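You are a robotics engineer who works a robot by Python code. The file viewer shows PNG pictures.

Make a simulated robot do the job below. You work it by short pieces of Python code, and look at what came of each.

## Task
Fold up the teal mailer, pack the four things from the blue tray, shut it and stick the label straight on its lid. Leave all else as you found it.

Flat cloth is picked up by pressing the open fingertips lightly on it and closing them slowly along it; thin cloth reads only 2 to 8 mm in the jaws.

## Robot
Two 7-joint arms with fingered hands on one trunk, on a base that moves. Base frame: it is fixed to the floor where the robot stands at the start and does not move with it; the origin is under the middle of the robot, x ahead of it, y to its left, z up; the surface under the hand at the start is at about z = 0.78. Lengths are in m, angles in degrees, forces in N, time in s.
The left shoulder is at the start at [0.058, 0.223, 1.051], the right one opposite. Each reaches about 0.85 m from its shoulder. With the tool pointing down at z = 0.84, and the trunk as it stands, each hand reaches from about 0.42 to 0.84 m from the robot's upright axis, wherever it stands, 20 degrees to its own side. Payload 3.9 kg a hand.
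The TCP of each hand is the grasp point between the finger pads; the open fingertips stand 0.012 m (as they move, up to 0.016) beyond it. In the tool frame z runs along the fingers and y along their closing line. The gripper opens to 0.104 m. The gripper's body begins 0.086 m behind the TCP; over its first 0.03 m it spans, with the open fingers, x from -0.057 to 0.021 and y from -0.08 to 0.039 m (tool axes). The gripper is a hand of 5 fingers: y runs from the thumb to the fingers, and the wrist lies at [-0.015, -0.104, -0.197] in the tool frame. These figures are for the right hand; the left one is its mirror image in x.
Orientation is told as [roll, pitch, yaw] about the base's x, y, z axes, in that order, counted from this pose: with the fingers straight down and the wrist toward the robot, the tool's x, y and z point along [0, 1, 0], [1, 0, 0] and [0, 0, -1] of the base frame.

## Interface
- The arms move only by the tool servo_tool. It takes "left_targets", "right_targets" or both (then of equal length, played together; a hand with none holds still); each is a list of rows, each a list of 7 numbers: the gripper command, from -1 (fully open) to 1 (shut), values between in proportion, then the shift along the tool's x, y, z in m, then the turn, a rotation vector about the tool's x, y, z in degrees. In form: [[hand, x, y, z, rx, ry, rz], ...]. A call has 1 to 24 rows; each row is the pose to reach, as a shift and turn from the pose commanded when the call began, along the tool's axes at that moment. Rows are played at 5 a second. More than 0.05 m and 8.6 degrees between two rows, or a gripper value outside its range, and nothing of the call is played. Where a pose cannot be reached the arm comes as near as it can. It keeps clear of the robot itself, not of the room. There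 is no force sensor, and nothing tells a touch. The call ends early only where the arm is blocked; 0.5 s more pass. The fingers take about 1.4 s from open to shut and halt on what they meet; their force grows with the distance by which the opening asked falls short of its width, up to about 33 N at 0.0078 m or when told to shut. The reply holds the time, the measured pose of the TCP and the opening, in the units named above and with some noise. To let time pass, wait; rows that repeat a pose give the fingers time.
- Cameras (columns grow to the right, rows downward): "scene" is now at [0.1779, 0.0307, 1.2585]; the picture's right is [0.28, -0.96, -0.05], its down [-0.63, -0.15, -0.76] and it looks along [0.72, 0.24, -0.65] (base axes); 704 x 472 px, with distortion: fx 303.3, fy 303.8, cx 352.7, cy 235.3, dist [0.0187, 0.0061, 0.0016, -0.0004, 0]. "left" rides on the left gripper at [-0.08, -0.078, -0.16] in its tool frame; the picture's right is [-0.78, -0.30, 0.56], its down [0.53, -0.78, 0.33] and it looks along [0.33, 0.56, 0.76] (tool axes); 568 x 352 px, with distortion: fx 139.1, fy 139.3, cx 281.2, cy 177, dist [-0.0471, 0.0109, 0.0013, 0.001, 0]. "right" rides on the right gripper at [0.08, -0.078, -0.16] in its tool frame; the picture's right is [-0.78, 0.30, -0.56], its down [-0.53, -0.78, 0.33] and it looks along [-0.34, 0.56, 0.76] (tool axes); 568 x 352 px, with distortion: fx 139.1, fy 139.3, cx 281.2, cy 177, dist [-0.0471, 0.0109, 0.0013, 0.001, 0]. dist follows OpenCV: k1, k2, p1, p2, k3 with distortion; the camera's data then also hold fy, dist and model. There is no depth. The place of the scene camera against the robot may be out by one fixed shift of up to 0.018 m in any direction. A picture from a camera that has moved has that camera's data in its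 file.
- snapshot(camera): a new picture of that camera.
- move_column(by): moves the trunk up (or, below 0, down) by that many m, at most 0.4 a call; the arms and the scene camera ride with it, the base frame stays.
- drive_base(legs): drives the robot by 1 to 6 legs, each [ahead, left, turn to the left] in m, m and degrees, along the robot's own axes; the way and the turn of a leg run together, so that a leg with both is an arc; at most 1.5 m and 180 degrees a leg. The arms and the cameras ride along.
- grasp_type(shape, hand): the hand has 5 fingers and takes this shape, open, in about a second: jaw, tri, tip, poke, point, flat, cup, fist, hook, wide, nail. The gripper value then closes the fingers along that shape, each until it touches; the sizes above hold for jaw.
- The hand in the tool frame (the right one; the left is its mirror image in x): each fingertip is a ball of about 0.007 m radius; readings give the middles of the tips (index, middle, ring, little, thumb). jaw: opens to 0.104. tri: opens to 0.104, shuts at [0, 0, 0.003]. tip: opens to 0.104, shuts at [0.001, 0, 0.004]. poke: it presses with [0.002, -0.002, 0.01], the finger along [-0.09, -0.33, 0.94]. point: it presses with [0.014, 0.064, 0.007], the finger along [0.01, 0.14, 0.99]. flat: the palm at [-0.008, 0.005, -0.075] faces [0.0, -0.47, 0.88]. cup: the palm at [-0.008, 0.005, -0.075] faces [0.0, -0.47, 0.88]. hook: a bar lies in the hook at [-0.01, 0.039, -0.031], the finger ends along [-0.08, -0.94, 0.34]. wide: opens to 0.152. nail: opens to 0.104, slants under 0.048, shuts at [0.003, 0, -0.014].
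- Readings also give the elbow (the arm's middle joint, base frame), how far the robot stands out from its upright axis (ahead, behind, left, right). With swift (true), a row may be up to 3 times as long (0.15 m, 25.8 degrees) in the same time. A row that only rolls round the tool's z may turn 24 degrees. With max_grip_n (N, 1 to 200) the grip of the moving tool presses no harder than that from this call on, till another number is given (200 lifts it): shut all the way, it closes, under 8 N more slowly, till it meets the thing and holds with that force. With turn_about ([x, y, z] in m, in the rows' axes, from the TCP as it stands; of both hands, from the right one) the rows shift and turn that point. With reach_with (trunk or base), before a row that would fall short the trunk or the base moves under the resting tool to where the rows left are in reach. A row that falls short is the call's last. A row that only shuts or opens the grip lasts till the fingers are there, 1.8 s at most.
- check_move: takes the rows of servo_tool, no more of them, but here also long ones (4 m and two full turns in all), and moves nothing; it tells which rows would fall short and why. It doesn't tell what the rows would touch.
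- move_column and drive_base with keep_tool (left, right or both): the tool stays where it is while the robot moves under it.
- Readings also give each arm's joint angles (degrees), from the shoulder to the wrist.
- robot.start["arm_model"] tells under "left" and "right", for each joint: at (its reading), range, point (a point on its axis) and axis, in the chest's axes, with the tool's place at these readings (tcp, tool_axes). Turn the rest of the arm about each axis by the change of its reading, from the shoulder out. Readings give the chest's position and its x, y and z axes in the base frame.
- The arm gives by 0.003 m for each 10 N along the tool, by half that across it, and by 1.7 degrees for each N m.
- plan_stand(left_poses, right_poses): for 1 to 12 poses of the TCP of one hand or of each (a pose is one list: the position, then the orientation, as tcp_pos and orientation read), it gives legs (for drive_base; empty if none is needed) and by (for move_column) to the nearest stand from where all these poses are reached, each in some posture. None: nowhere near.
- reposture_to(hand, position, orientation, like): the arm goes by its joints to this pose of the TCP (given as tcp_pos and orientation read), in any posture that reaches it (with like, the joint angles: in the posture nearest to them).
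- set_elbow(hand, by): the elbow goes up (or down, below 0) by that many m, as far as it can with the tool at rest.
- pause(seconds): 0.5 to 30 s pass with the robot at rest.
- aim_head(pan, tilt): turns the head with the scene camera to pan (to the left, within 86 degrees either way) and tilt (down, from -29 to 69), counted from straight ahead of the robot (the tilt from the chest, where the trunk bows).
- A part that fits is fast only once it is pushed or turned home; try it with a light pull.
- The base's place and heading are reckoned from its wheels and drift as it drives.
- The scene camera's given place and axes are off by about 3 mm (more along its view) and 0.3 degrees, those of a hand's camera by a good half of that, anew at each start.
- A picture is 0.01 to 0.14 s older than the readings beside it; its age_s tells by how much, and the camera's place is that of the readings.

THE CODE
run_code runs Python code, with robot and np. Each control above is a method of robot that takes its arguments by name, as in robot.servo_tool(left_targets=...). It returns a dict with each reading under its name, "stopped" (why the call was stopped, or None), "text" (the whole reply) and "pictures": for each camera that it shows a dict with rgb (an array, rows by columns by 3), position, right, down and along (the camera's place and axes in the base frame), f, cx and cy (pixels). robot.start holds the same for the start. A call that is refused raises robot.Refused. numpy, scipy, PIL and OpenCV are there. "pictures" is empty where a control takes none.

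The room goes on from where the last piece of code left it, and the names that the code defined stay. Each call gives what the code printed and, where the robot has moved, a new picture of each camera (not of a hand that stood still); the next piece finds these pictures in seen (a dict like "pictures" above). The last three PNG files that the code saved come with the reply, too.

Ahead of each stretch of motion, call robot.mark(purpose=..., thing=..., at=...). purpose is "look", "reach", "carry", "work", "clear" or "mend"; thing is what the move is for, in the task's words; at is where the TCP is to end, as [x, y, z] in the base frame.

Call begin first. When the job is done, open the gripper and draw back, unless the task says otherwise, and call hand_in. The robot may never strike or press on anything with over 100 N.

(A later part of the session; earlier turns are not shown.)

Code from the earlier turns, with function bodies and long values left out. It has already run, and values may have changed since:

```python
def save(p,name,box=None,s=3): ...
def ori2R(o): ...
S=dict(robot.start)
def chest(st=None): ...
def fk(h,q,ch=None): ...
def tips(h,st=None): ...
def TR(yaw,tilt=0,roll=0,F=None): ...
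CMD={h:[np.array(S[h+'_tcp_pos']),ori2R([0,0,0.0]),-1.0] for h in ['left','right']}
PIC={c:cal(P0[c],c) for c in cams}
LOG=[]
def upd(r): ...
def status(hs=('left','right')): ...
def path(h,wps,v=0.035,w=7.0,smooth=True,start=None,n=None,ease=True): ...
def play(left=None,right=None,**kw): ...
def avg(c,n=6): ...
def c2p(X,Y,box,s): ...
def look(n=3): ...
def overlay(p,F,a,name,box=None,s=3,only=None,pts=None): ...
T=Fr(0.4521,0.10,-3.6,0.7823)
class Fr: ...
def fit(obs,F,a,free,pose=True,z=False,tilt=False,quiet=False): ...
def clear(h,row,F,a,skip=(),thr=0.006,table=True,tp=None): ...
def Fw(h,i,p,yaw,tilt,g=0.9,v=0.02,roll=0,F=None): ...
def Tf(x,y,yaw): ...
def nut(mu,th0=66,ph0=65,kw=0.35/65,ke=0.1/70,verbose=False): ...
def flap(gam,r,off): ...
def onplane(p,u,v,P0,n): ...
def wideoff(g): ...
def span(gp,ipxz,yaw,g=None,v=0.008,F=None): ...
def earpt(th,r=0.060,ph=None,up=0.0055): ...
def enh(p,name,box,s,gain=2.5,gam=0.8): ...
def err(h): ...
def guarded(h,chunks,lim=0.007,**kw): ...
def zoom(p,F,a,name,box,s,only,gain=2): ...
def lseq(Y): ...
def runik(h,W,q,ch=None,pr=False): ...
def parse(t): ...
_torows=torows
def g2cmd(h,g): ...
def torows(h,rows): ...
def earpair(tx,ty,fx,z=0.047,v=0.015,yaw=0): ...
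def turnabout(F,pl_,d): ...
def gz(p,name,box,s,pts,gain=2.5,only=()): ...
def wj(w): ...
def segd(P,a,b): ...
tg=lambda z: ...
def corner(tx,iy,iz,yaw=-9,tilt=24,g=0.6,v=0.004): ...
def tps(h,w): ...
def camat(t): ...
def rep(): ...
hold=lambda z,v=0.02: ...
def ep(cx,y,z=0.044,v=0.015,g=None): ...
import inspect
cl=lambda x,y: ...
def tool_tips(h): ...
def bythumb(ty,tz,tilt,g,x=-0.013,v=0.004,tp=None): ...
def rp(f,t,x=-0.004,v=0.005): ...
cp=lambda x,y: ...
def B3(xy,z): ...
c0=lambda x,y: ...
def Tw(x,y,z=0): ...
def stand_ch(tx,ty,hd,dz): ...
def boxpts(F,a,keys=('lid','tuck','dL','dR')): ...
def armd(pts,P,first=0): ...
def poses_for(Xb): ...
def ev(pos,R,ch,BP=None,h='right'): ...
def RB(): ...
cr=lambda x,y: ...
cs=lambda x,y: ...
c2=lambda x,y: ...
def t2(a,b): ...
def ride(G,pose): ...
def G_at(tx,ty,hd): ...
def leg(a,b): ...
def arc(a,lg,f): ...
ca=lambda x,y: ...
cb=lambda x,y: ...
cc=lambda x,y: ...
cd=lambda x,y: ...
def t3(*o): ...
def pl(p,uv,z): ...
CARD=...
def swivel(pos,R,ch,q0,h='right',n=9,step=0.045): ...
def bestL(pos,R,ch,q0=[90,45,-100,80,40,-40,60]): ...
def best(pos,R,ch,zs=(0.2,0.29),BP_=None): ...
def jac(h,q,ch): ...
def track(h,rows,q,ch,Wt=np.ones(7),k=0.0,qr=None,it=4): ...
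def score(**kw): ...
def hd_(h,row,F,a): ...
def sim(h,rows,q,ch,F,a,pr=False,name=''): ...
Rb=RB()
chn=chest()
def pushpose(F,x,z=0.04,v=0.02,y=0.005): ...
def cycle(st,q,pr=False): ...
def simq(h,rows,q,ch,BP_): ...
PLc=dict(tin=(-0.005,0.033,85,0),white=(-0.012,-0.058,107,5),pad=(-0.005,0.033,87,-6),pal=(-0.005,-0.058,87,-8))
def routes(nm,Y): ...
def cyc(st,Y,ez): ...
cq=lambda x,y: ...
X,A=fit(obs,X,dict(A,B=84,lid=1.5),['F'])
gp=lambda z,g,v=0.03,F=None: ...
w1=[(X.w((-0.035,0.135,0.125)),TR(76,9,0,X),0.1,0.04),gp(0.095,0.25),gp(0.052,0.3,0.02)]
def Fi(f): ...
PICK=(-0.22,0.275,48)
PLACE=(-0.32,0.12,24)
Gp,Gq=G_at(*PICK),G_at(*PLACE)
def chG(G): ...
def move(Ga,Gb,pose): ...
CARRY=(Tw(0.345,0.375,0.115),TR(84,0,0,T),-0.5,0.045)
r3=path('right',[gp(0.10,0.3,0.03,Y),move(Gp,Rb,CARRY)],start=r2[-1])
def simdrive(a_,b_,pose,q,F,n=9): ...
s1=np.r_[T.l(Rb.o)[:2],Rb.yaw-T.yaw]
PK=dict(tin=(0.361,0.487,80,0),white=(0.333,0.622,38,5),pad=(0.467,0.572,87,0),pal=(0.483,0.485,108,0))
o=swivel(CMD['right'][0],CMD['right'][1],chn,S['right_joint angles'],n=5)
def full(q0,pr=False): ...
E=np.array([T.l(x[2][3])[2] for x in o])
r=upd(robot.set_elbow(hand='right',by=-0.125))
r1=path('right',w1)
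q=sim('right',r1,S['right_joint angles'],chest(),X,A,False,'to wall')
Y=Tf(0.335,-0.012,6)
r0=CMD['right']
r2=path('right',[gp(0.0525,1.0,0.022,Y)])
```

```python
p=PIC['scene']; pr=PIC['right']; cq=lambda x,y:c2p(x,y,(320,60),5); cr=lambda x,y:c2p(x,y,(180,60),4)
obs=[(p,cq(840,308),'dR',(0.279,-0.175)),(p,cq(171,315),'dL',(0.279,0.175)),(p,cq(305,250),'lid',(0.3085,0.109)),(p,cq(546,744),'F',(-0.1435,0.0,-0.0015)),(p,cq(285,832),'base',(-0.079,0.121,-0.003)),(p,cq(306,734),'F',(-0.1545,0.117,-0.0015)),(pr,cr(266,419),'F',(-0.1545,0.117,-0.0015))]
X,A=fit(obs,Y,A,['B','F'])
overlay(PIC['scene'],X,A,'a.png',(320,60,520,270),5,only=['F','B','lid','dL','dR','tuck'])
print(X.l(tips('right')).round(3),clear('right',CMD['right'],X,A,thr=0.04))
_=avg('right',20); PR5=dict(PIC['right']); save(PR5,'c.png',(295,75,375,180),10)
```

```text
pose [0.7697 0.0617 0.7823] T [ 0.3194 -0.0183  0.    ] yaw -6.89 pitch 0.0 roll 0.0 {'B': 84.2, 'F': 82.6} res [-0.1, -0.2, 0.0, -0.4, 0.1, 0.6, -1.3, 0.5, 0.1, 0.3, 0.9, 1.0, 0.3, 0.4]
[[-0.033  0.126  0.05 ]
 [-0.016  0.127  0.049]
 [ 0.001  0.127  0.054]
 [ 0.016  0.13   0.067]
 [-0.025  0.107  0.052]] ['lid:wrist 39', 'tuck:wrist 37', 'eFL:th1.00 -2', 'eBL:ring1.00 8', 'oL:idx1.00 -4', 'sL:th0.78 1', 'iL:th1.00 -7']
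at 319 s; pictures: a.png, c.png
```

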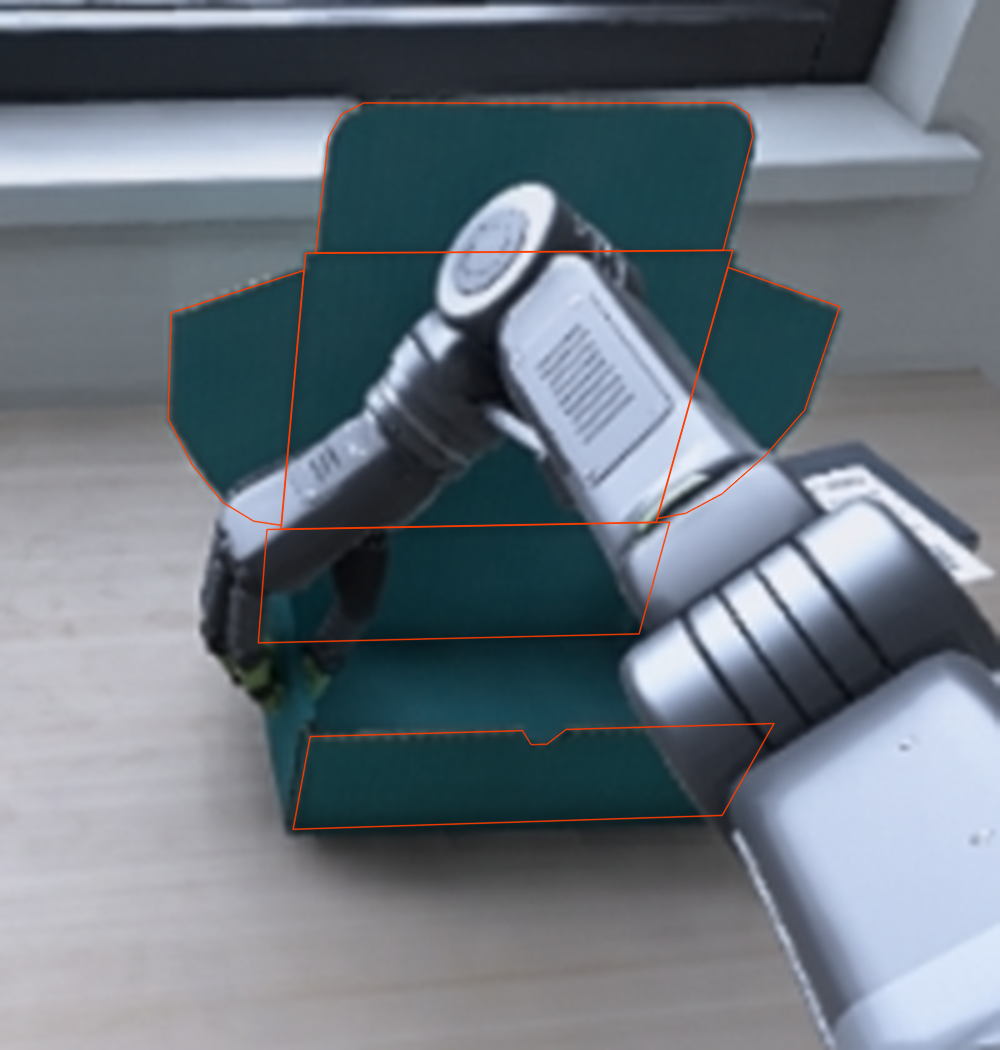

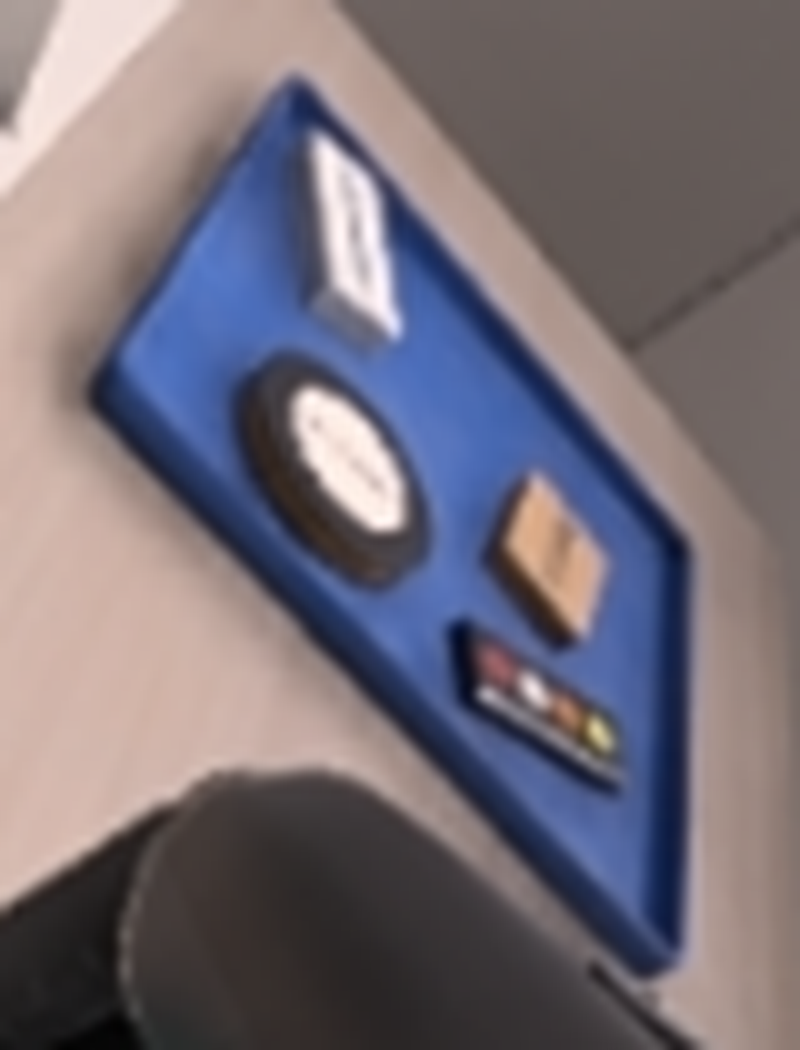

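```python
chn=chest(); Rb=RB(); s1=np.r_[T.l(Rb.o)[:2],Rb.yaw-T.yaw]
PICK=(-0.235,0.28,48); PLACE=(-0.33,0.12,22); Gp,Gq=G_at(*PICK),G_at(*PLACE)
CARRY=(Tw(0.335,0.375,0.115),TR(76,0,0,T),-0.5,0.045)
r0=CMD['right']; cn=move(Gp,Rb,CARRY); cn=cn[:2]+(-1.0,0.045)
r3=[(r0[0],r0[1],0.55)]+path('right',[(r0[0]+[-0.003,0,0.045],r0[1],0.2,0.025),(r0[0]+[-0.04,0.02,0.065],TR(90,0,0,T),-0.2,0.04),cn],start=(r0[0],r0[1],0.55))
qc=sim('right',r3,S['right_joint angles'],chn,X,A,True,'up')
simdrive(s1,PICK,cn,qc,X); simdrive(PICK,PLACE,CARRY,qc,X)
PK=dict(tin=(0.361,0.487,62,0,(-0.235,0.28,48)),white=(0.333,0.622,38,5,(-0.235,0.255,50)),pad=(0.467,0.572,87,-4,(-0.22,0.335,52)),pal=(0.483,0.485,108,-3,(-0.215,0.32,53)))
PLc=dict(tin=(0.0,-0.045,22,0),white=(0,0.04,17,5),pad=(0,-0.045,5,0),pal=(0,0.048,0,0))
for nm in PK:
    pk_,pl_=PK[nm],PLc[nm]; G=G_at(*pk_[4]); c_=move(Gp,G,CARRY)
    P=lambda z,dx=0,dy=0:(Tw(pk_[0]+dx,pk_[1]+dy,z),TR(pk_[2],0,pk_[3],T),-0.5,0.045)
    Qp=lambda z:(X.w((pl_[0],pl_[1],z)),TR(pl_[2],0,pk_[3],X),-0.5,0.045)
    mid2=(Tw(0.39,0.51,0.07),TR(68,0,pk_[3],T),-0.5,0.045)
    w=([mid2] if nm=='white' else [])+[P(0.045,0.02*(nm=='white'),-0.01),P(0.012)]
    simdrive(pk_[4],PLACE,c_,qc,X)
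    sim('right',path('right',w,start=c_),qc,chG(G),X,A,False,nm+' pick')
    sim('right',path('right',[Qp(0.11),Qp(0.015)],start=move(Gp,Gq,CARRY)),qc,chG(Gq),X,A,False,nm+' place')
```

```text
[0.301 0.102 0.052] [ 61  45 -24  31  81 -92 -93] e0 m23 arm-card 41 arm-lid 9 hand-box 5 hand-card 31 elbowz 27 iL
[0.3   0.102 0.065] [ 61  46 -24  33  81 -93 -91] e0 m22 arm-card 41 arm-lid 9 hand-box 7 hand-card 31 elbowz 27 iL
[0.299 0.101 0.089] [ 61  48 -23  37  81 -95 -88] e0 m20 arm-card 41 arm-lid 10 hand-box 16 hand-card 30 elbowz 27 iL
[0.278 0.111 0.108] [ 52  52 -19  54  85 -94 -75] e0 m21 arm-card 39 arm-lid 13 hand-box 28 hand-card 28 elbowz 26 sL
[0.252 0.125 0.117] [ 43  55 -16  69  87 -89 -62] e0 m26 arm-card 37 arm-lid 16 hand-box 34 hand-card 26 elbowz 24 sL
[0.232 0.14  0.117] [ 36  58 -13  80  87 -83 -50] e0 m32 arm-card 35 arm-lid 19 hand-box 35 hand-card 24 elbowz 24 F
[0.213 0.155 0.116] [ 30  60 -11  89  84 -78 -38] e0 m37 arm-card 33 arm-lid 22 hand-box 47 hand-card 22 elbowz 23 F
[0.194 0.169 0.116] [ 25  61 -10  98  80 -73 -25] e0 m42 arm-card 31 arm-lid 25 hand-box 69 hand-card 20 elbowz 23 F
[0.174 0.184 0.115] [ 21  62 -10 106  74 -70 -12] e0 m38 arm-card 30 arm-lid 27 hand-box 95 hand-card 18 elbowz 23 F
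[0.165 0.191 0.115] [ 20  62 -10 109  71 -70  -6] e0 m35 arm-card 29 arm-lid 29 hand-box 108 hand-card 17 elbowz 23 F
up 10 rows e0 margin 20 arm-card 29 arm-lid 9 hand-box 5mm hand-card 17 elbow z 23..27 dq 16 [ 20  62 -10 109  71 -70  -6]
drive [0.1344, -0.1064, 18.2] hand-box 9 hand-card 9 arm-lid 16 arm-card 19 left-card 22 left ymax 74
drive [-0.1711, -0.0772, -26.0] hand-box 3 hand-card 9 arm-lid 14 arm-card 19 left-card 13 left ymax 67
drive [-0.1711, -0.0772, -26.0] hand-box 3 hand-card 9 arm-lid 14 arm-card 19 left-card 13 left ymax 67
tin pick 5 rows e0 margin 37 arm-card 15 arm-lid 16 hand-box 143mm hand-card 5 elbow z 16..22 dq 8 [ 33  40 -26  89  43 -64   6]
tin place 8 rows e0 margin 36 arm-card 52 arm-lid 15 hand-box 15mm hand-card 40 elbow z 18..23 dq 6 [ 26  49 -19  90  42 -63  18]
drive [-0.1578, -0.0539, -28.0] hand-box 3 hand-card 10 arm-lid 14 arm-card 19 left-card 13 left ymax 64
white pick 10 rows e0 margin 39 arm-card 9 arm-lid 14 hand-box 140mm hand-card 5 elbow z 17..22 dq 10 [ 48  18 -35  69  18 -68  40]
white place 9 rows e0 margin 36 arm-card 44 arm-lid 15 hand-box 16mm hand-card 33 elbow z 16..23 dq 7 [ 33  40 -25  88  34 -67  29]
drive [-0.2197, -0.1067, -30.0] hand-box 3 hand-card 5 arm-lid 14 arm-card 17 left-card 13 left ymax 72
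pad pick 6 rows e0 margin 40 arm-card 17 arm-lid 14 hand-box 204mm hand-card 6 elbow z 20..22 dq 13 [ 48  38 -26  56  66 -63 -44]
pad place 11 rows e0 margin 29 arm-card 48 arm-lid 16 hand-box 20mm hand-card 37 elbow z 17..23 dq 7 [ 29  46 -23  93  25 -73  39]
drive [-0.2156, -0.0898, -31.0] hand-box 3 hand-card 5 arm-lid 13 arm-card 17 left-card 13 left ymax 71
pal pick 6 rows e0 margin 37 arm-card 19 arm-lid 11 hand-box 175mm hand-card 7 elbow z 22..23 dq 16 [ 48  44 -23  48  81 -76 -76]
pal place 11 rows e0 margin 23 arm-card 38 arm-lid 16 hand-box 23mm hand-card 28 elbow z 16..23 dq 8 [ 38  34 -32  88  15 -81  49]
at 319 s; pictures: none, as the robot has not moved
```

```python
robot.mark(purpose='clear',thing='teal mailer',at=cn[0].tolist())
play(right=r3,max_grip_n=200); status(['right'])
def standnow(): G=RB(); return np.r_[T.l(G.o)[:2],G.yaw-T.yaw]
def drive(*tgts):
    G0=RB(); a_=standnow(); lgs=[]
    for t_ in tgts: lgs.append(leg(a_,t_)); a_=t_
    r=upd(robot.drive_base(legs=lgs)); LOG.append(r['text']); G1=RB()
    for h_ in ('left','right'):
        m_=move(G0,G1,CMD[h_]); CMD[h_]=[m_[0],m_[1],CMD[h_][2]]
    print('drive',lgs,'->',standnow().round(3),'t',S['time'],r['stopped'],'err',(err('right')*1000).round(1),(err('left')*1000).round(1)); return r
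robot.mark(purpose='reach',thing='round tin in the blue tray',at=CARRY[0].tolist())
drive(PICK); look(4); _=avg('right',12)
save(PIC['right'],'c.png',(180,20,420,260),4.5)
overlay(PIC['scene'],X,A,'a.png',None,2,only=['F','B','lid','dL','dR','tuck'],pts=CARD[-42:-20:3])
```

```text
right B [0.0811 0.1821 0.1166] ori [0.0, -0.1, 54.3] err [ 1.9  0.7 -0.7] 0.1 deg w 0.0982 jaw q [20.3, 63.3, -10.5, 108.8, 71.6, -68.7, -5.8]
t 322.7 stopped None chest [0.0521, 0.3931, 1.1592]
drive [[0.1344, -0.1064, 18.2]] -> [-0.227  0.278 48.3  ] t 324.6 None err [-3.2 -2.6 -0.8] [-3.  -1.1 -1.4]
at 325 s; pictures: scene, right, left, c.png, a.png
```

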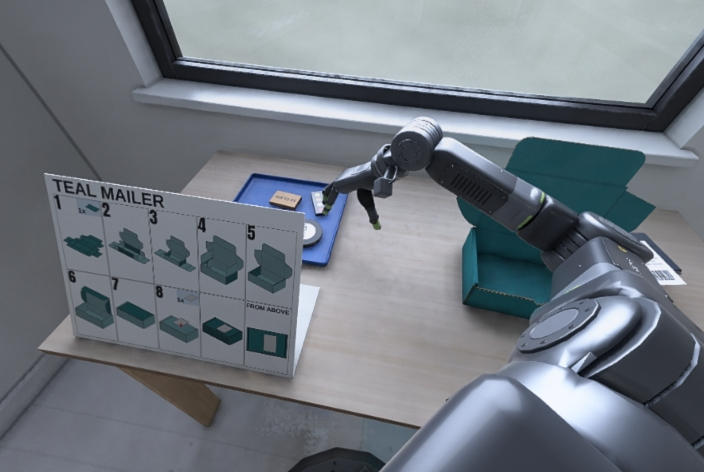

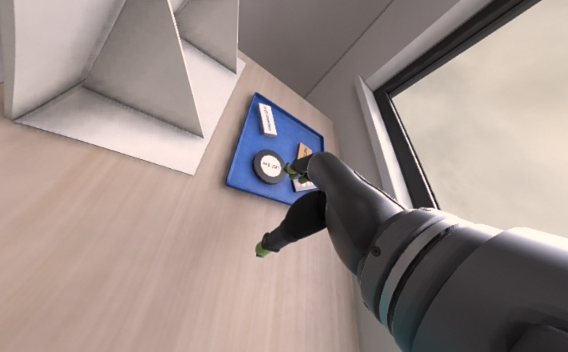

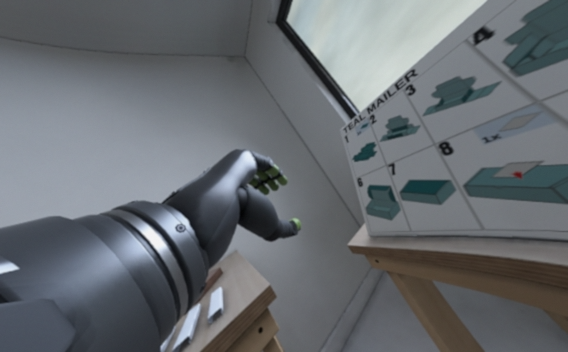

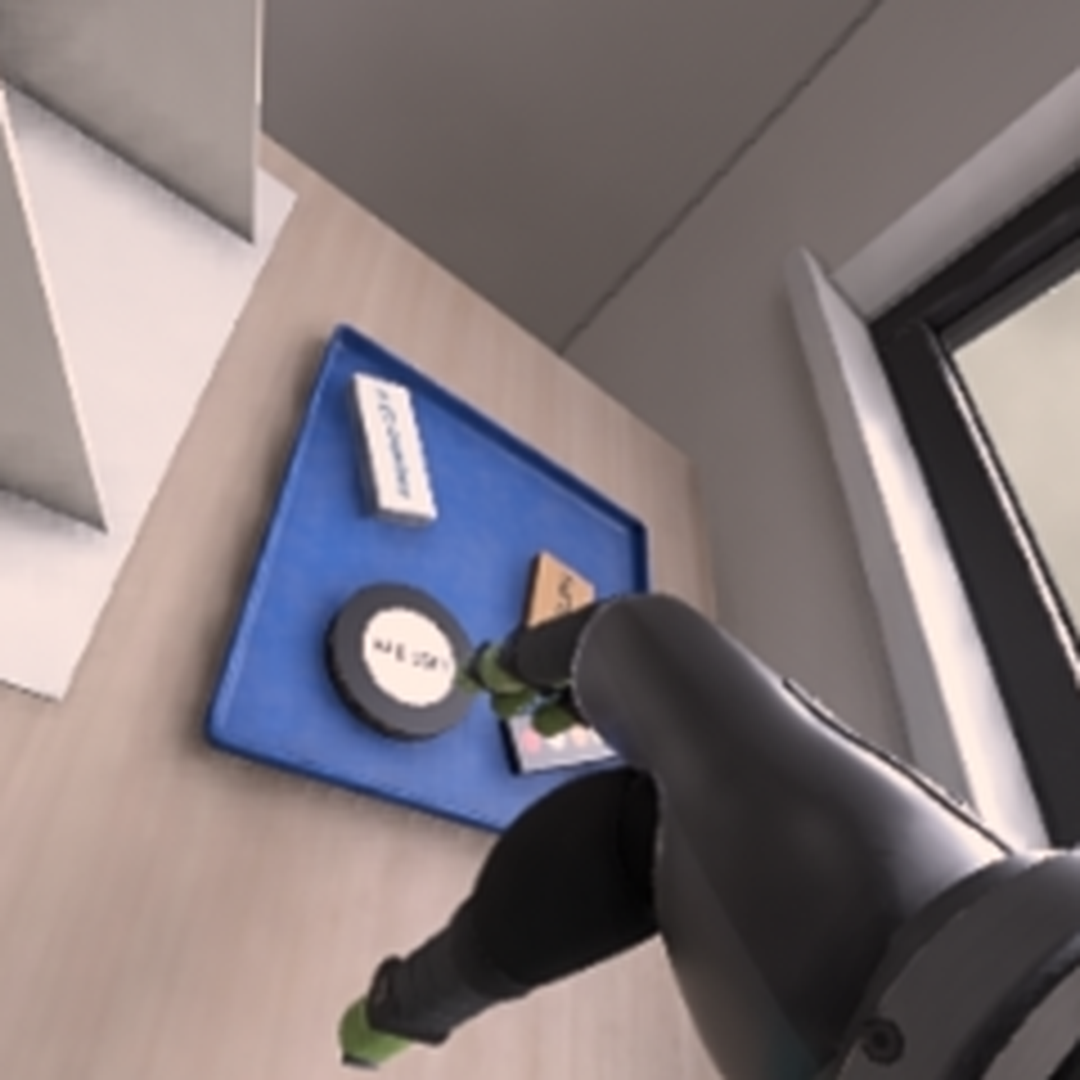

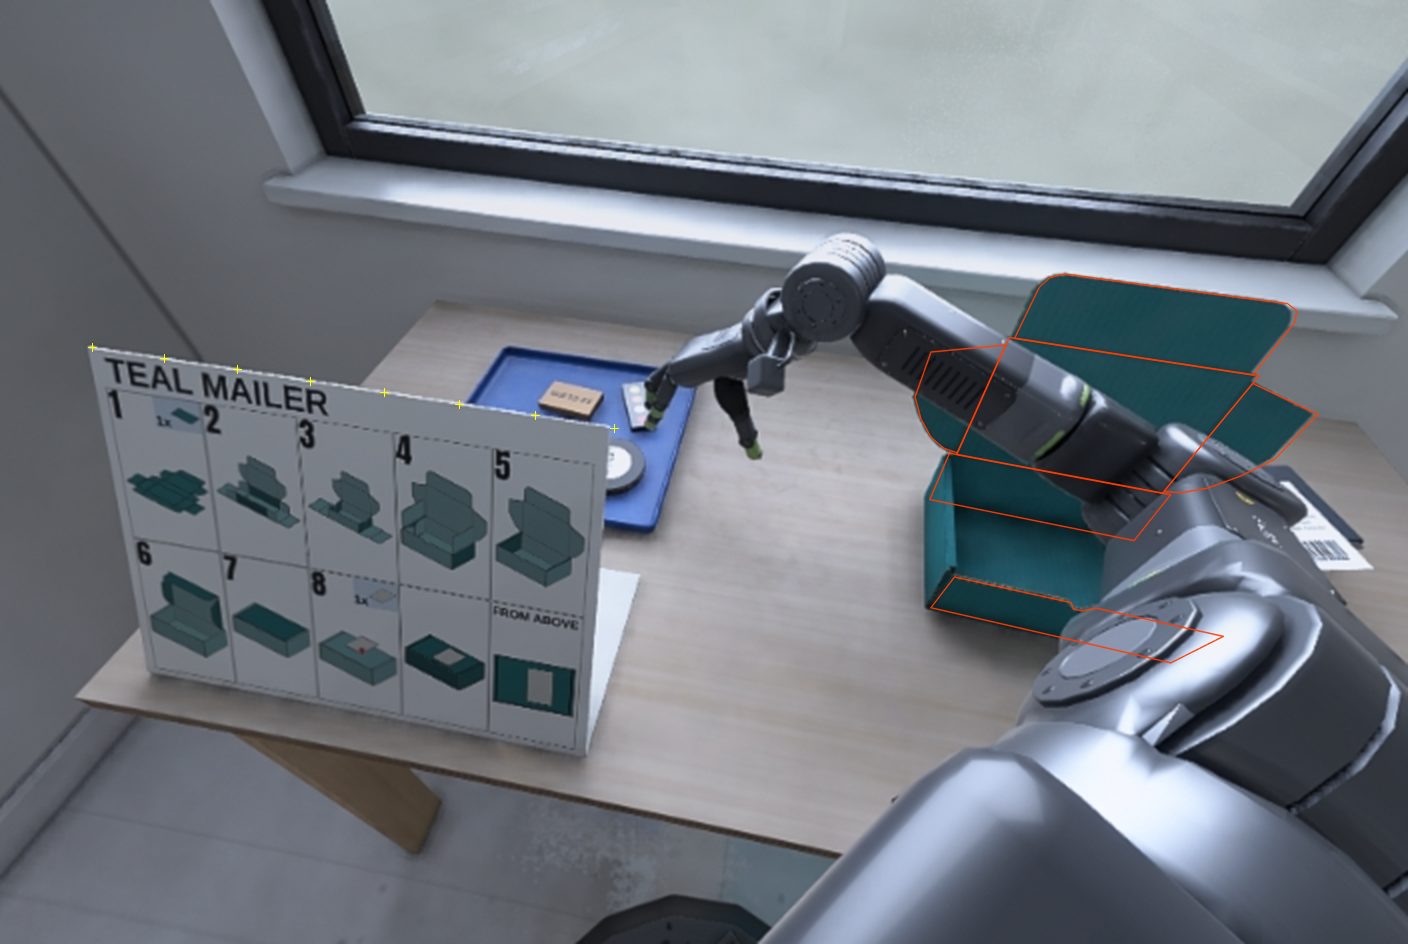

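```python
_=avg('scene',20); _=avg('right',20); PS6=dict(PIC['scene']); PR6=dict(PIC['right'])
save(PS6,'a.png',(255,170,355,270),11); save(PR6,'c.png',(240,95,325,200),11)
```

```text
at 325 s; pictures: a.png, c.png
```

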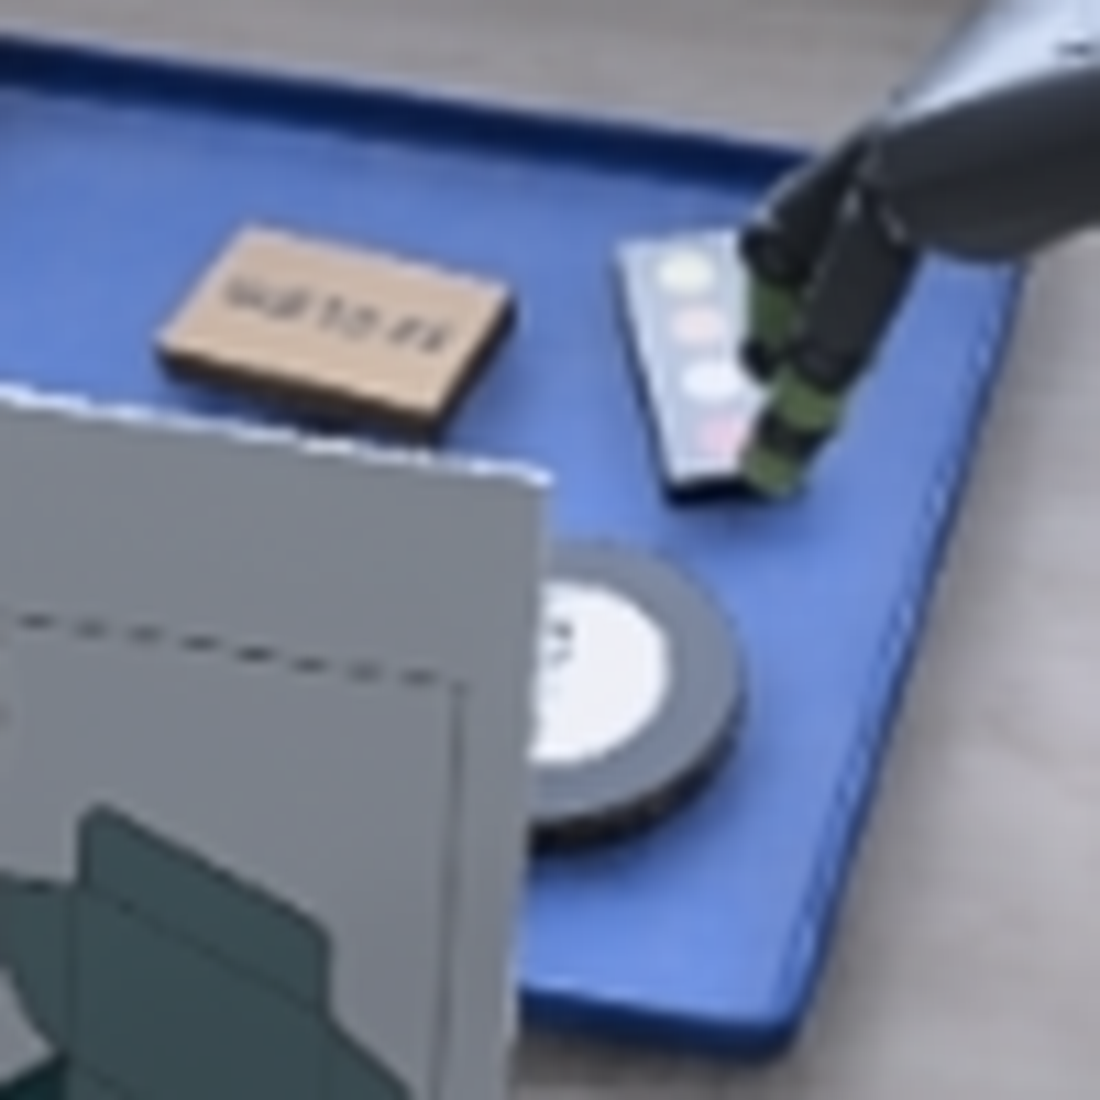

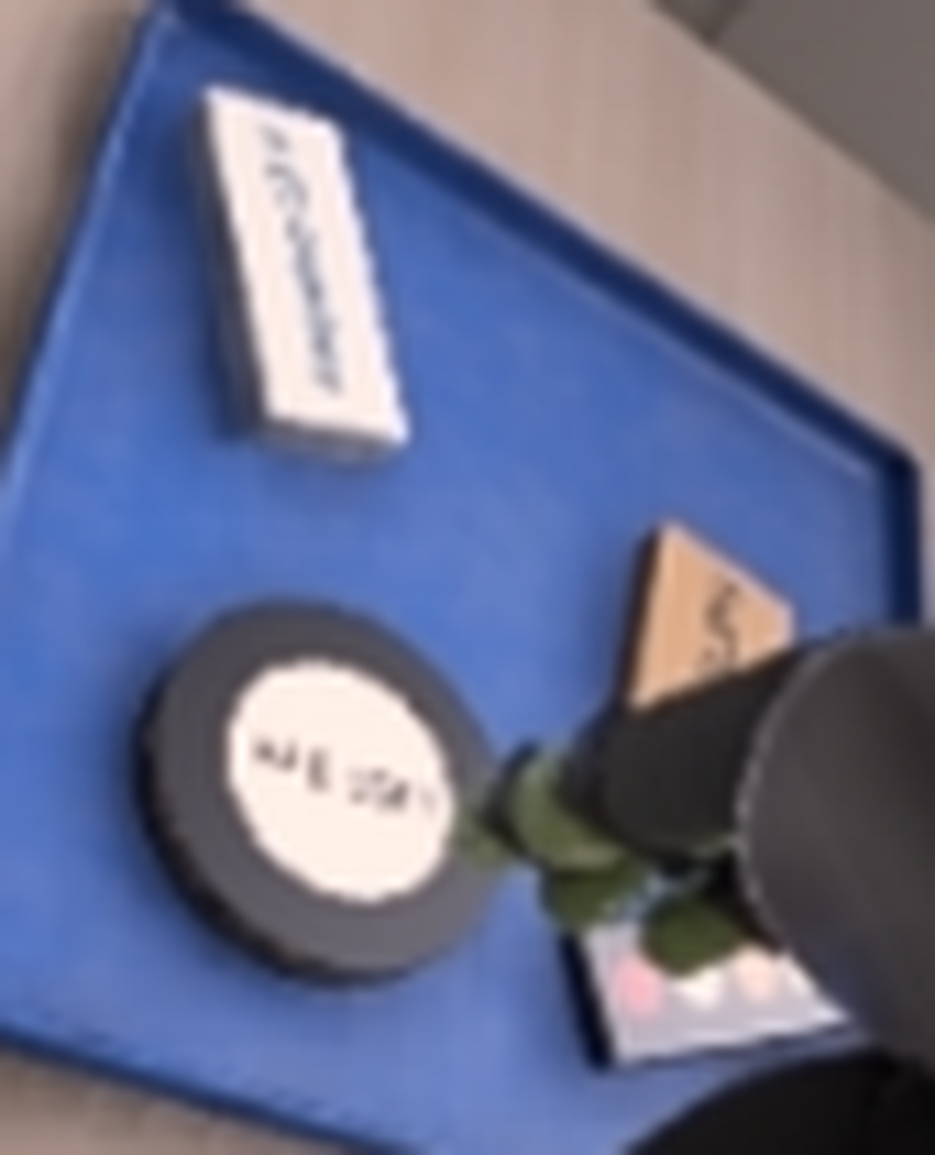

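```python
cs=lambda x,y:c2p(x,y,(255,170),11); cr=lambda x,y:c2p(x,y,(240,95),11)
def circ(P):
    P=np.array(P); M=np.c_[2*P,np.ones(len(P))]; s=np.linalg.lstsq(M,(P**2).sum(1),rcond=None)[0]; return s[:2].round(4),round(2*np.sqrt(s[2]+s[:2]@s[:2]),4)
for z in (0.013,0.017,0.021):
    print(z,'label R',circ([pl(PR6,cr(*q),z) for q in [(227,745),(255,677),(315,660),(400,695),(450,775),(440,865),(375,902),(280,855)]]),'label S',circ([pl(PS6,cs(*q),z) for q in [(560,581),(625,597),(668,660),(645,720),(590,755),(540,764)]]),
      'rim R',circ([pl(PR6,cr(*q),z) for q in [(158,740),(200,640),(290,600),(400,635),(480,730),(480,900),(360,973),(230,900)]]),'rim S',circ([pl(PS6,cs(*q),z) for q in [(560,540),(660,555),(725,615),(735,690),(680,770),(600,812),(535,822)]]))
print('pad FL',t3((PS6,cs(158,340)),(PR6,cr(665,520))),'BL',t3((PS6,cs(247,226)),(PR6,cr(795,607))))
for z in (0.013,0.016): 
    W=np.array([pl(PS6,cs(*q),z) for q in [(158,340),(247,226),(510,285),(435,418)]]); print('pad',z,W.mean(0).round(4),np.linalg.norm(W-np.roll(W,1,0),axis=1).round(4),np.degrees(np.arctan2(*(W[0]-W[3]+W[1]-W[2])[::-1])).round(1))
W=np.array([pl(PR6,cr(*q),0.018) for q in [(205,88),(335,122),(408,441),(266,413)]]); print('white',W.tolist(),W.mean(0).round(4),np.linalg.norm(W-np.roll(W,1,0),axis=1).round(4),np.degrees(np.arctan2(*(W[0]-W[3]+W[1]-W[2])[::-1])).round(1))
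print('pal',pl(PS6,cs(617,245),0.013),pl(PS6,cs(668,482),0.013),pl(PR6,cr(615,1062),0.013))
```

```text
0.013 label R (array([0.3693, 0.4963]), np.float64(0.0584)) label S (array([0.3712, 0.4964]), np.float64(0.0579)) rim R (array([0.3684, 0.4956]), np.float64(0.0886)) rim S (array([0.3703, 0.4956]), np.float64(0.089))
0.017 label R (array([0.3673, 0.4936]), np.float64(0.0576)) label S (array([0.3677, 0.4949]), np.float64(0.0575)) rim R (array([0.3665, 0.4929]), np.float64(0.0872)) rim S (array([0.3667, 0.4942]), np.float64(0.0884))
0.021 label R (array([0.3654, 0.4908]), np.float64(0.0567)) label S (array([0.3641, 0.4936]), np.float64(0.0571)) rim R (array([0.3646, 0.4901]), np.float64(0.0859)) rim S (array([0.3631, 0.4928]), np.float64(0.0877))
pad FL ([0.4548, 0.6196, 0.0167], [[0.1, 0.4], [0.3, -0.1]]) BL ([0.5051, 0.6152, 0.0157], [[-0.0, -0.2], [-0.1, 0.0]])
pad 0.013 [0.4787 0.5822] [0.0769 0.0477 0.0734 0.0524] 82.3
pad 0.016 [0.4755 0.5806] [0.0766 0.0474 0.073  0.0522] 82.3
white [[0.2962, 0.6711], [0.3321, 0.6887], [0.3689, 0.594], [0.3311, 0.579]] [0.3321 0.6332] [0.0985 0.04   0.1016 0.0407] 111.0
pal [0.5213 0.5213] [0.4378 0.4848] [0.4494 0.4524]
at 325 s; pictures: none, as the robot has not moved
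```

```python
def grasp(c,yaw,z,g,tilt=1,roll=0,v=0.04,F=None,off=-0.0025):
    F=F or T; R=TR(yaw,tilt,roll,F); p=F.w((c[0],c[1],z))-R@np.array([off,0,0])*np.array([1,1,0]); return (p,R,g,v)
tin=(0.368,0.495)
w=[grasp(tin,62,0.036,-1)]; rr=path('right',w); sim('right',rr,S['right_joint angles'],chest(),X,A,False,'tin')
robot.mark(purpose='reach',thing='round tin',at=grasp(tin,62,0.012,-1)[0].tolist())
play(right=rr); status(['right']); _=avg('right',10); _=avg('scene',6)
def ring(c,r,z,F=None): F=F or T; a_=np.linspace(0,2*np.pi,24,endpoint=False); return F.w(np.c_[c[0]+r*np.cos(a_),c[1]+r*np.sin(a_),np.full(24,z)])
tp=tips('right'); dn=tp.copy(); dn[:,2]=0.7823+0.009
overlay(PIC['right'],X,A,'c.png',(225,120,345,275),7,only=[],pts=np.r_[ring(tin,0.044,0.0125),dn])
print(T.l(tp).round(4),(np.linalg.norm(T.l(tp)[:,:2]-tin,axis=1)-0.044-0.007).round(4))
```

```text
tin 5 rows e0 margin 38 arm-card 15 arm-lid 15 hand-box 140mm hand-card 6 elbow z 17..22 dq 7 [ 36  40 -27  90  44 -66   8]
right B [0.361  0.4016 0.0348] ori [0.2, -1.0, 58.4] err [-7.6 -4.3 -3.5] 0.2 deg w 0.1021 jaw q [34.1, 40.8, -26.1, 92.1, 43.7, -66.4, 8.3]
t 326.9 stopped None chest [0.2288, 0.3771, 1.1601]
[[0.3807 0.5459 0.0292]
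 [0.3956 0.538  0.0302]
 [0.4116 0.5311 0.0331]
 [0.4235 0.5219 0.0522]
 [0.3302 0.438  0.0302]] [0.0014 0.0001 0.0056 0.0106 0.0174]
at 327 s; pictures: scene, right, c.png
```

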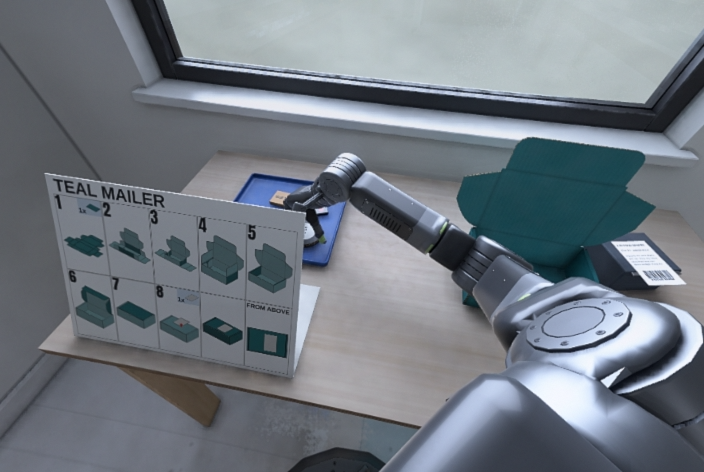

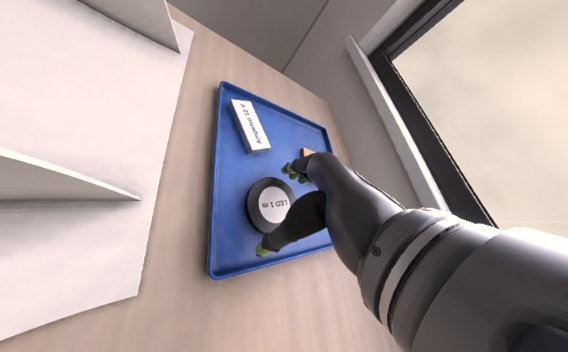

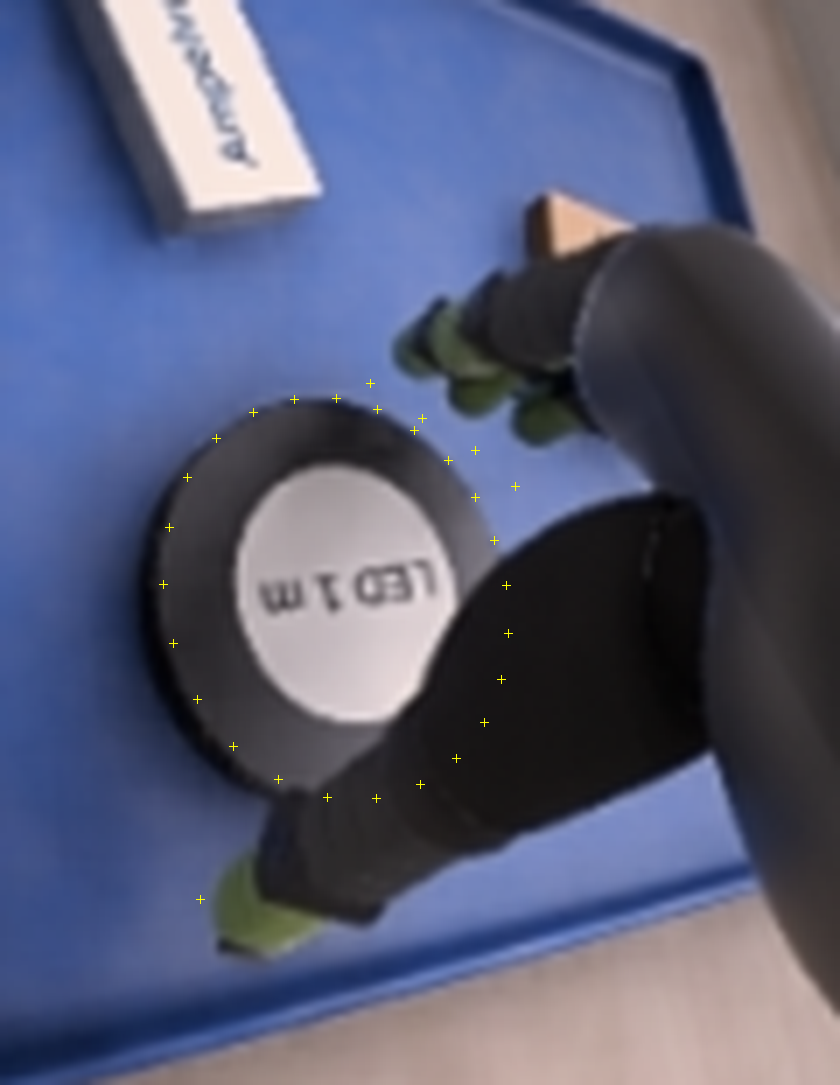

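```python
rs=avg('right',8)
print(np.mean([r['right_tcp_pos'] for r in rs],0).round(4),np.std([r['right_tcp_pos'] for r in rs],0).round(4),S['right_tcp_pos'],CMD['right'][0].round(4))
print(rs[-1]['text'][:1500])
print(LOG[-2][-700:])
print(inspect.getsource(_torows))
```

```text
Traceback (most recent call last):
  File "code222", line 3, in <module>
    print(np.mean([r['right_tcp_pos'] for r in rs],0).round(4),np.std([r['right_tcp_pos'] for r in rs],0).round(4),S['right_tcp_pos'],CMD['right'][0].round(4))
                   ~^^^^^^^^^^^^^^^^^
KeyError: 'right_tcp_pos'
at 327 s; pictures: none, as the robot has not moved
```

```python
print(rs[-1].keys(), rs[-1]['text'][:300])
pc=np.mean([r['pictures']['right']['position'] for r in rs],0); Rm_=ori2R(S['right_orientation'])
print('tcp from camera',(pc-Rm_@np.array([0.08,-0.078,-0.16])).round(4),S['right_tcp_pos'],CMD['right'][0].round(4))
for t in LOG[-4:]:
    d=parse(t); print(d['time'],d['robot x, y, heading'],d['chest position'],d['chest axes'][0],d['left_tcp_pos'],d['right_tcp_pos'],d['stopped'])
print(err('left'))
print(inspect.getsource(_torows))
```

```text
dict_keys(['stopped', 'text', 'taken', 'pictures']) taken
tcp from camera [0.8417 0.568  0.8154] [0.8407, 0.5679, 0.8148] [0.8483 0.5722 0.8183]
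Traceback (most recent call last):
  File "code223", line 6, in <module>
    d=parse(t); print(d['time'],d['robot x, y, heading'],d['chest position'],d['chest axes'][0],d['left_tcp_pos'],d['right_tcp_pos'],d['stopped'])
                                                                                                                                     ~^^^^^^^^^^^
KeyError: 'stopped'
at 327 s; pictures: none, as the robot has not moved
```

```python
for t in LOG[-5:]:
    d=parse(t); G=Fr(*d['robot x, y, heading'],0); print(d['time'],d['robot x, y, heading'],'chest',G.l(d['chest position']).round(4),d['chest axes'][0],'L',G.l(d['left_tcp_pos']).round(4),'R',G.l(d['right_tcp_pos']).round(4))
print(err('left'))
print(LOG[-1][:400])
```

```text
317.1 [0.0647, 0.4033, 26.2] chest [-0.0161 -0.0065  1.16  ] [0.8946, 0.4442, -0.0496] L [0.4271 0.2583 0.9577] R [ 0.399  -0.4363  0.8345]
319.3 [0.0647, 0.4033, 26.2] chest [-0.0147 -0.0051  1.1604] [0.8945, 0.4442, -0.0504] L [0.4281 0.259  0.9576] R [ 0.5255 -0.506   0.8353]
322.7 [0.0647, 0.4033, 26.2] chest [-0.0158 -0.0036  1.1592] [0.8945, 0.4442, -0.0503] L [0.4267 0.2594 0.9575] R [ 0.454  -0.3603  0.8966]
324.6 [0.2425, 0.3916, 44.7] chest [-0.0187 -0.0019  1.1596] [0.7106, 0.7018, -0.0509] L [0.4241 0.2604 0.9575] R [ 0.4479 -0.3596  0.8965]
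326.9 [0.2425, 0.3916, 44.7] chest [-1.9900e-02 -7.0000e-04  1.1601e+00] [0.7107, 0.7017, -0.0508] L [0.4253 0.2615 0.9582] R [ 0.5492 -0.2955  0.8148]
[-0.00292414  0.00046425 -0.0007    ]
time: 326.9
left_tcp_pos: [0.3609, 0.8766, 0.9582]
left_orientation: [-0.2, -61.6, 36.6]
left_width: 0.0513
left_shape: jaw
left_fingertips: [[-0.0056, 0.0321, 0.0043], [0.011, 0.0334, 0.0038], [0.0268, 0.0324, 0.0008], [0.0422, 0.0357, -0.0125], [0.0002, -0.0337, 0.0026]]
left_joint angles: [-10.7, 69.7, -26.0, 134.0, -66.8, -47.3, 115.2]
left_elbow: [-0.1218, 0.7734, 1.0347]
right_tcp_pos: [0.84
at 327 s; pictures: none, as the robot has not moved
```

```python
print(LOG[-1][400:]); print(S['stopped'])
overlay(PIC['scene'],X,A,'a.png',(260,110,704,360),3,only=['F','B','lid','dL','dR','tuck','oL'],pts=np.r_[CARD[-42:-20:3],fk('right',S['right_joint angles'])[2]])
print(T.l(fk('right',S['right_joint angles'])[2]).round(3), T.l(fk('right',S['right_joint angles'])[0]).round(4),T.l(S['right_tcp_pos']).round(4))
```

```text
07, 0.5679, 0.8148]
right_orientation: [0.2, -1.0, 58.4]
right_width: 0.1021
right_shape: jaw
right_fingertips: [[0.0059, 0.0585, 0.0043], [-0.0109, 0.0586, 0.0033], [-0.0283, 0.06, 0.0003], [-0.043, 0.0578, -0.0188], [-0.0001, -0.0604, 0.0012]]
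right_joint angles: [34.1, 40.8, -26.1, 92.1, 43.7, -66.4, 8.3]
right_elbow: [0.6633, 0.2017, 0.9499]
right joints allow a turn about the tool's z of: [170.0, -110.0]
trunk travel left (down, up): [-0.275, 0.117]
robot x, y, heading: [0.2425, 0.3916, 44.7]
stands out: [0.631, 0.382, 0.605, 0.508]
chest position: [0.2288, 0.3771, 1.1601]
chest axes: [[0.7107, 0.7017, -0.0508], [-0.7026, 0.7116, -0.0002], [0.0359, 0.0358, 0.9987]]
head pan, tilt: [-37.9, 45.0]
None
[[-0.1    0.188  0.376]
 [-0.048  0.142  0.376]
 [ 0.025  0.128  0.313]
 [ 0.204  0.113  0.169]
 [ 0.252  0.199  0.179]
 [ 0.321  0.386  0.23 ]
 [ 0.337  0.416  0.187]] [0.3579 0.4892 0.0347] [0.3585 0.4914 0.0325]
at 327 s; pictures: a.png
```

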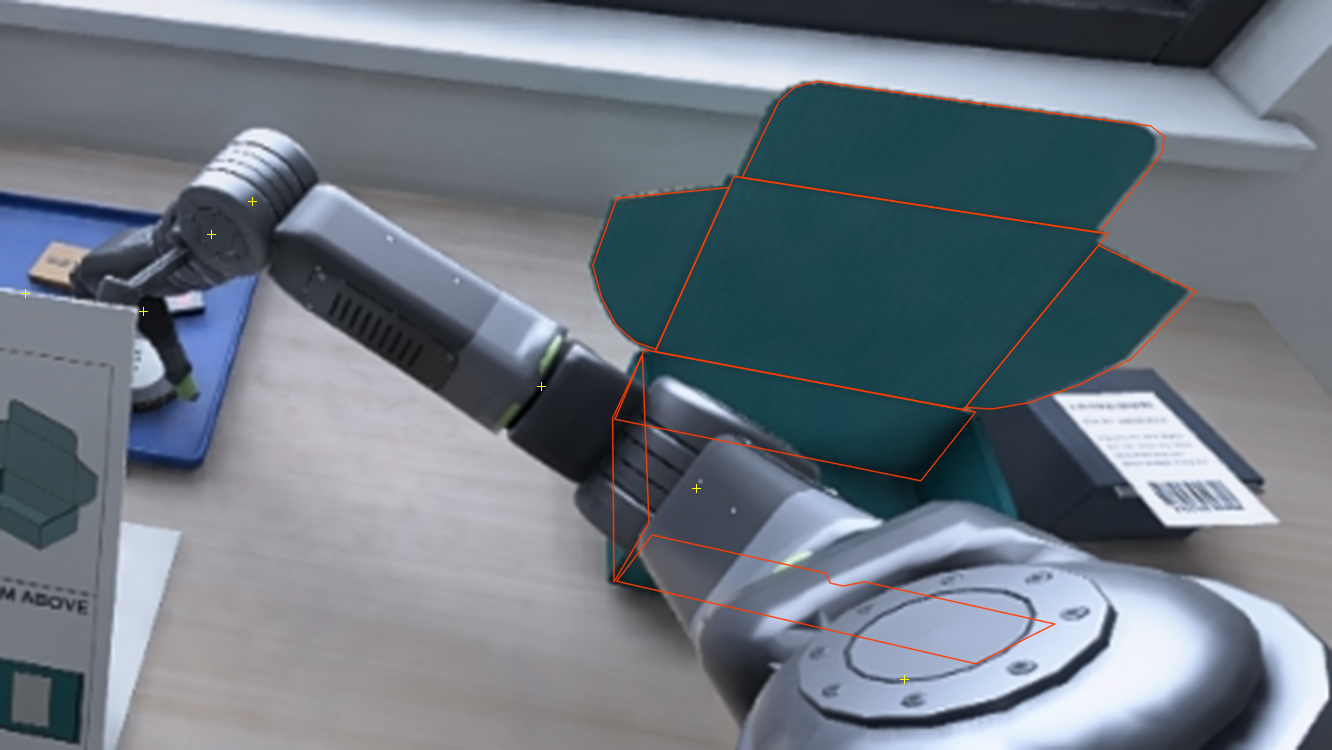

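```python
def sync(h,n=8):
    rs=avg(h,n); pc=np.mean([r['pictures'][h]['position'] for r in rs],0); Rm_=ori2R(S[h+'_orientation'])
    pm=pc-Rm_@np.array([0.08 if h=='right' else -0.08,-0.078,-0.16]); pm=0.5*(pm+np.array(S[h+'_tcp_pos'])); d=pm-CMD[h][0]; CMD[h][0]=pm; return (d*1000).round(1)
print(sync('right'))
tin=(0.3675,0.495)
rr=path('right',[grasp(tin,62,0.027,-1,v=0.008),grasp(tin,62,0.0122,-1,v=0.008)],n=4)
play(right=rr); status(['right']); _=avg('right',8)
tp=tips('right'); print(T.l(tp).round(4),(np.linalg.norm(T.l(tp)[:,:2]-tin,axis=1)-0.044-0.007).round(4))
overlay(PIC['right'],X,A,'c.png',(225,120,345,275),7,only=[],pts=ring(tin,0.044,0.0125))
```

```text
[-7.1 -4.3 -3.2]
right B [0.3706 0.4035 0.0174] ori [0.2, -1.0, 58.4] err [1.6 0.1 2.9] 0.2 deg w 0.1021 jaw q [34.3, 39.5, -26.7, 87.9, 43.5, -63.5, 6.1]
t 328.0 stopped None chest [0.2288, 0.377, 1.1601]
[[0.3891 0.5509 0.0118]
 [0.404  0.5431 0.0128]
 [0.42   0.5361 0.0157]
 [0.4319 0.5269 0.0348]
 [0.3386 0.4431 0.0128]] [0.0089 0.0094 0.0157 0.0208 0.0084]
at 328 s; pictures: scene, right, c.png
```

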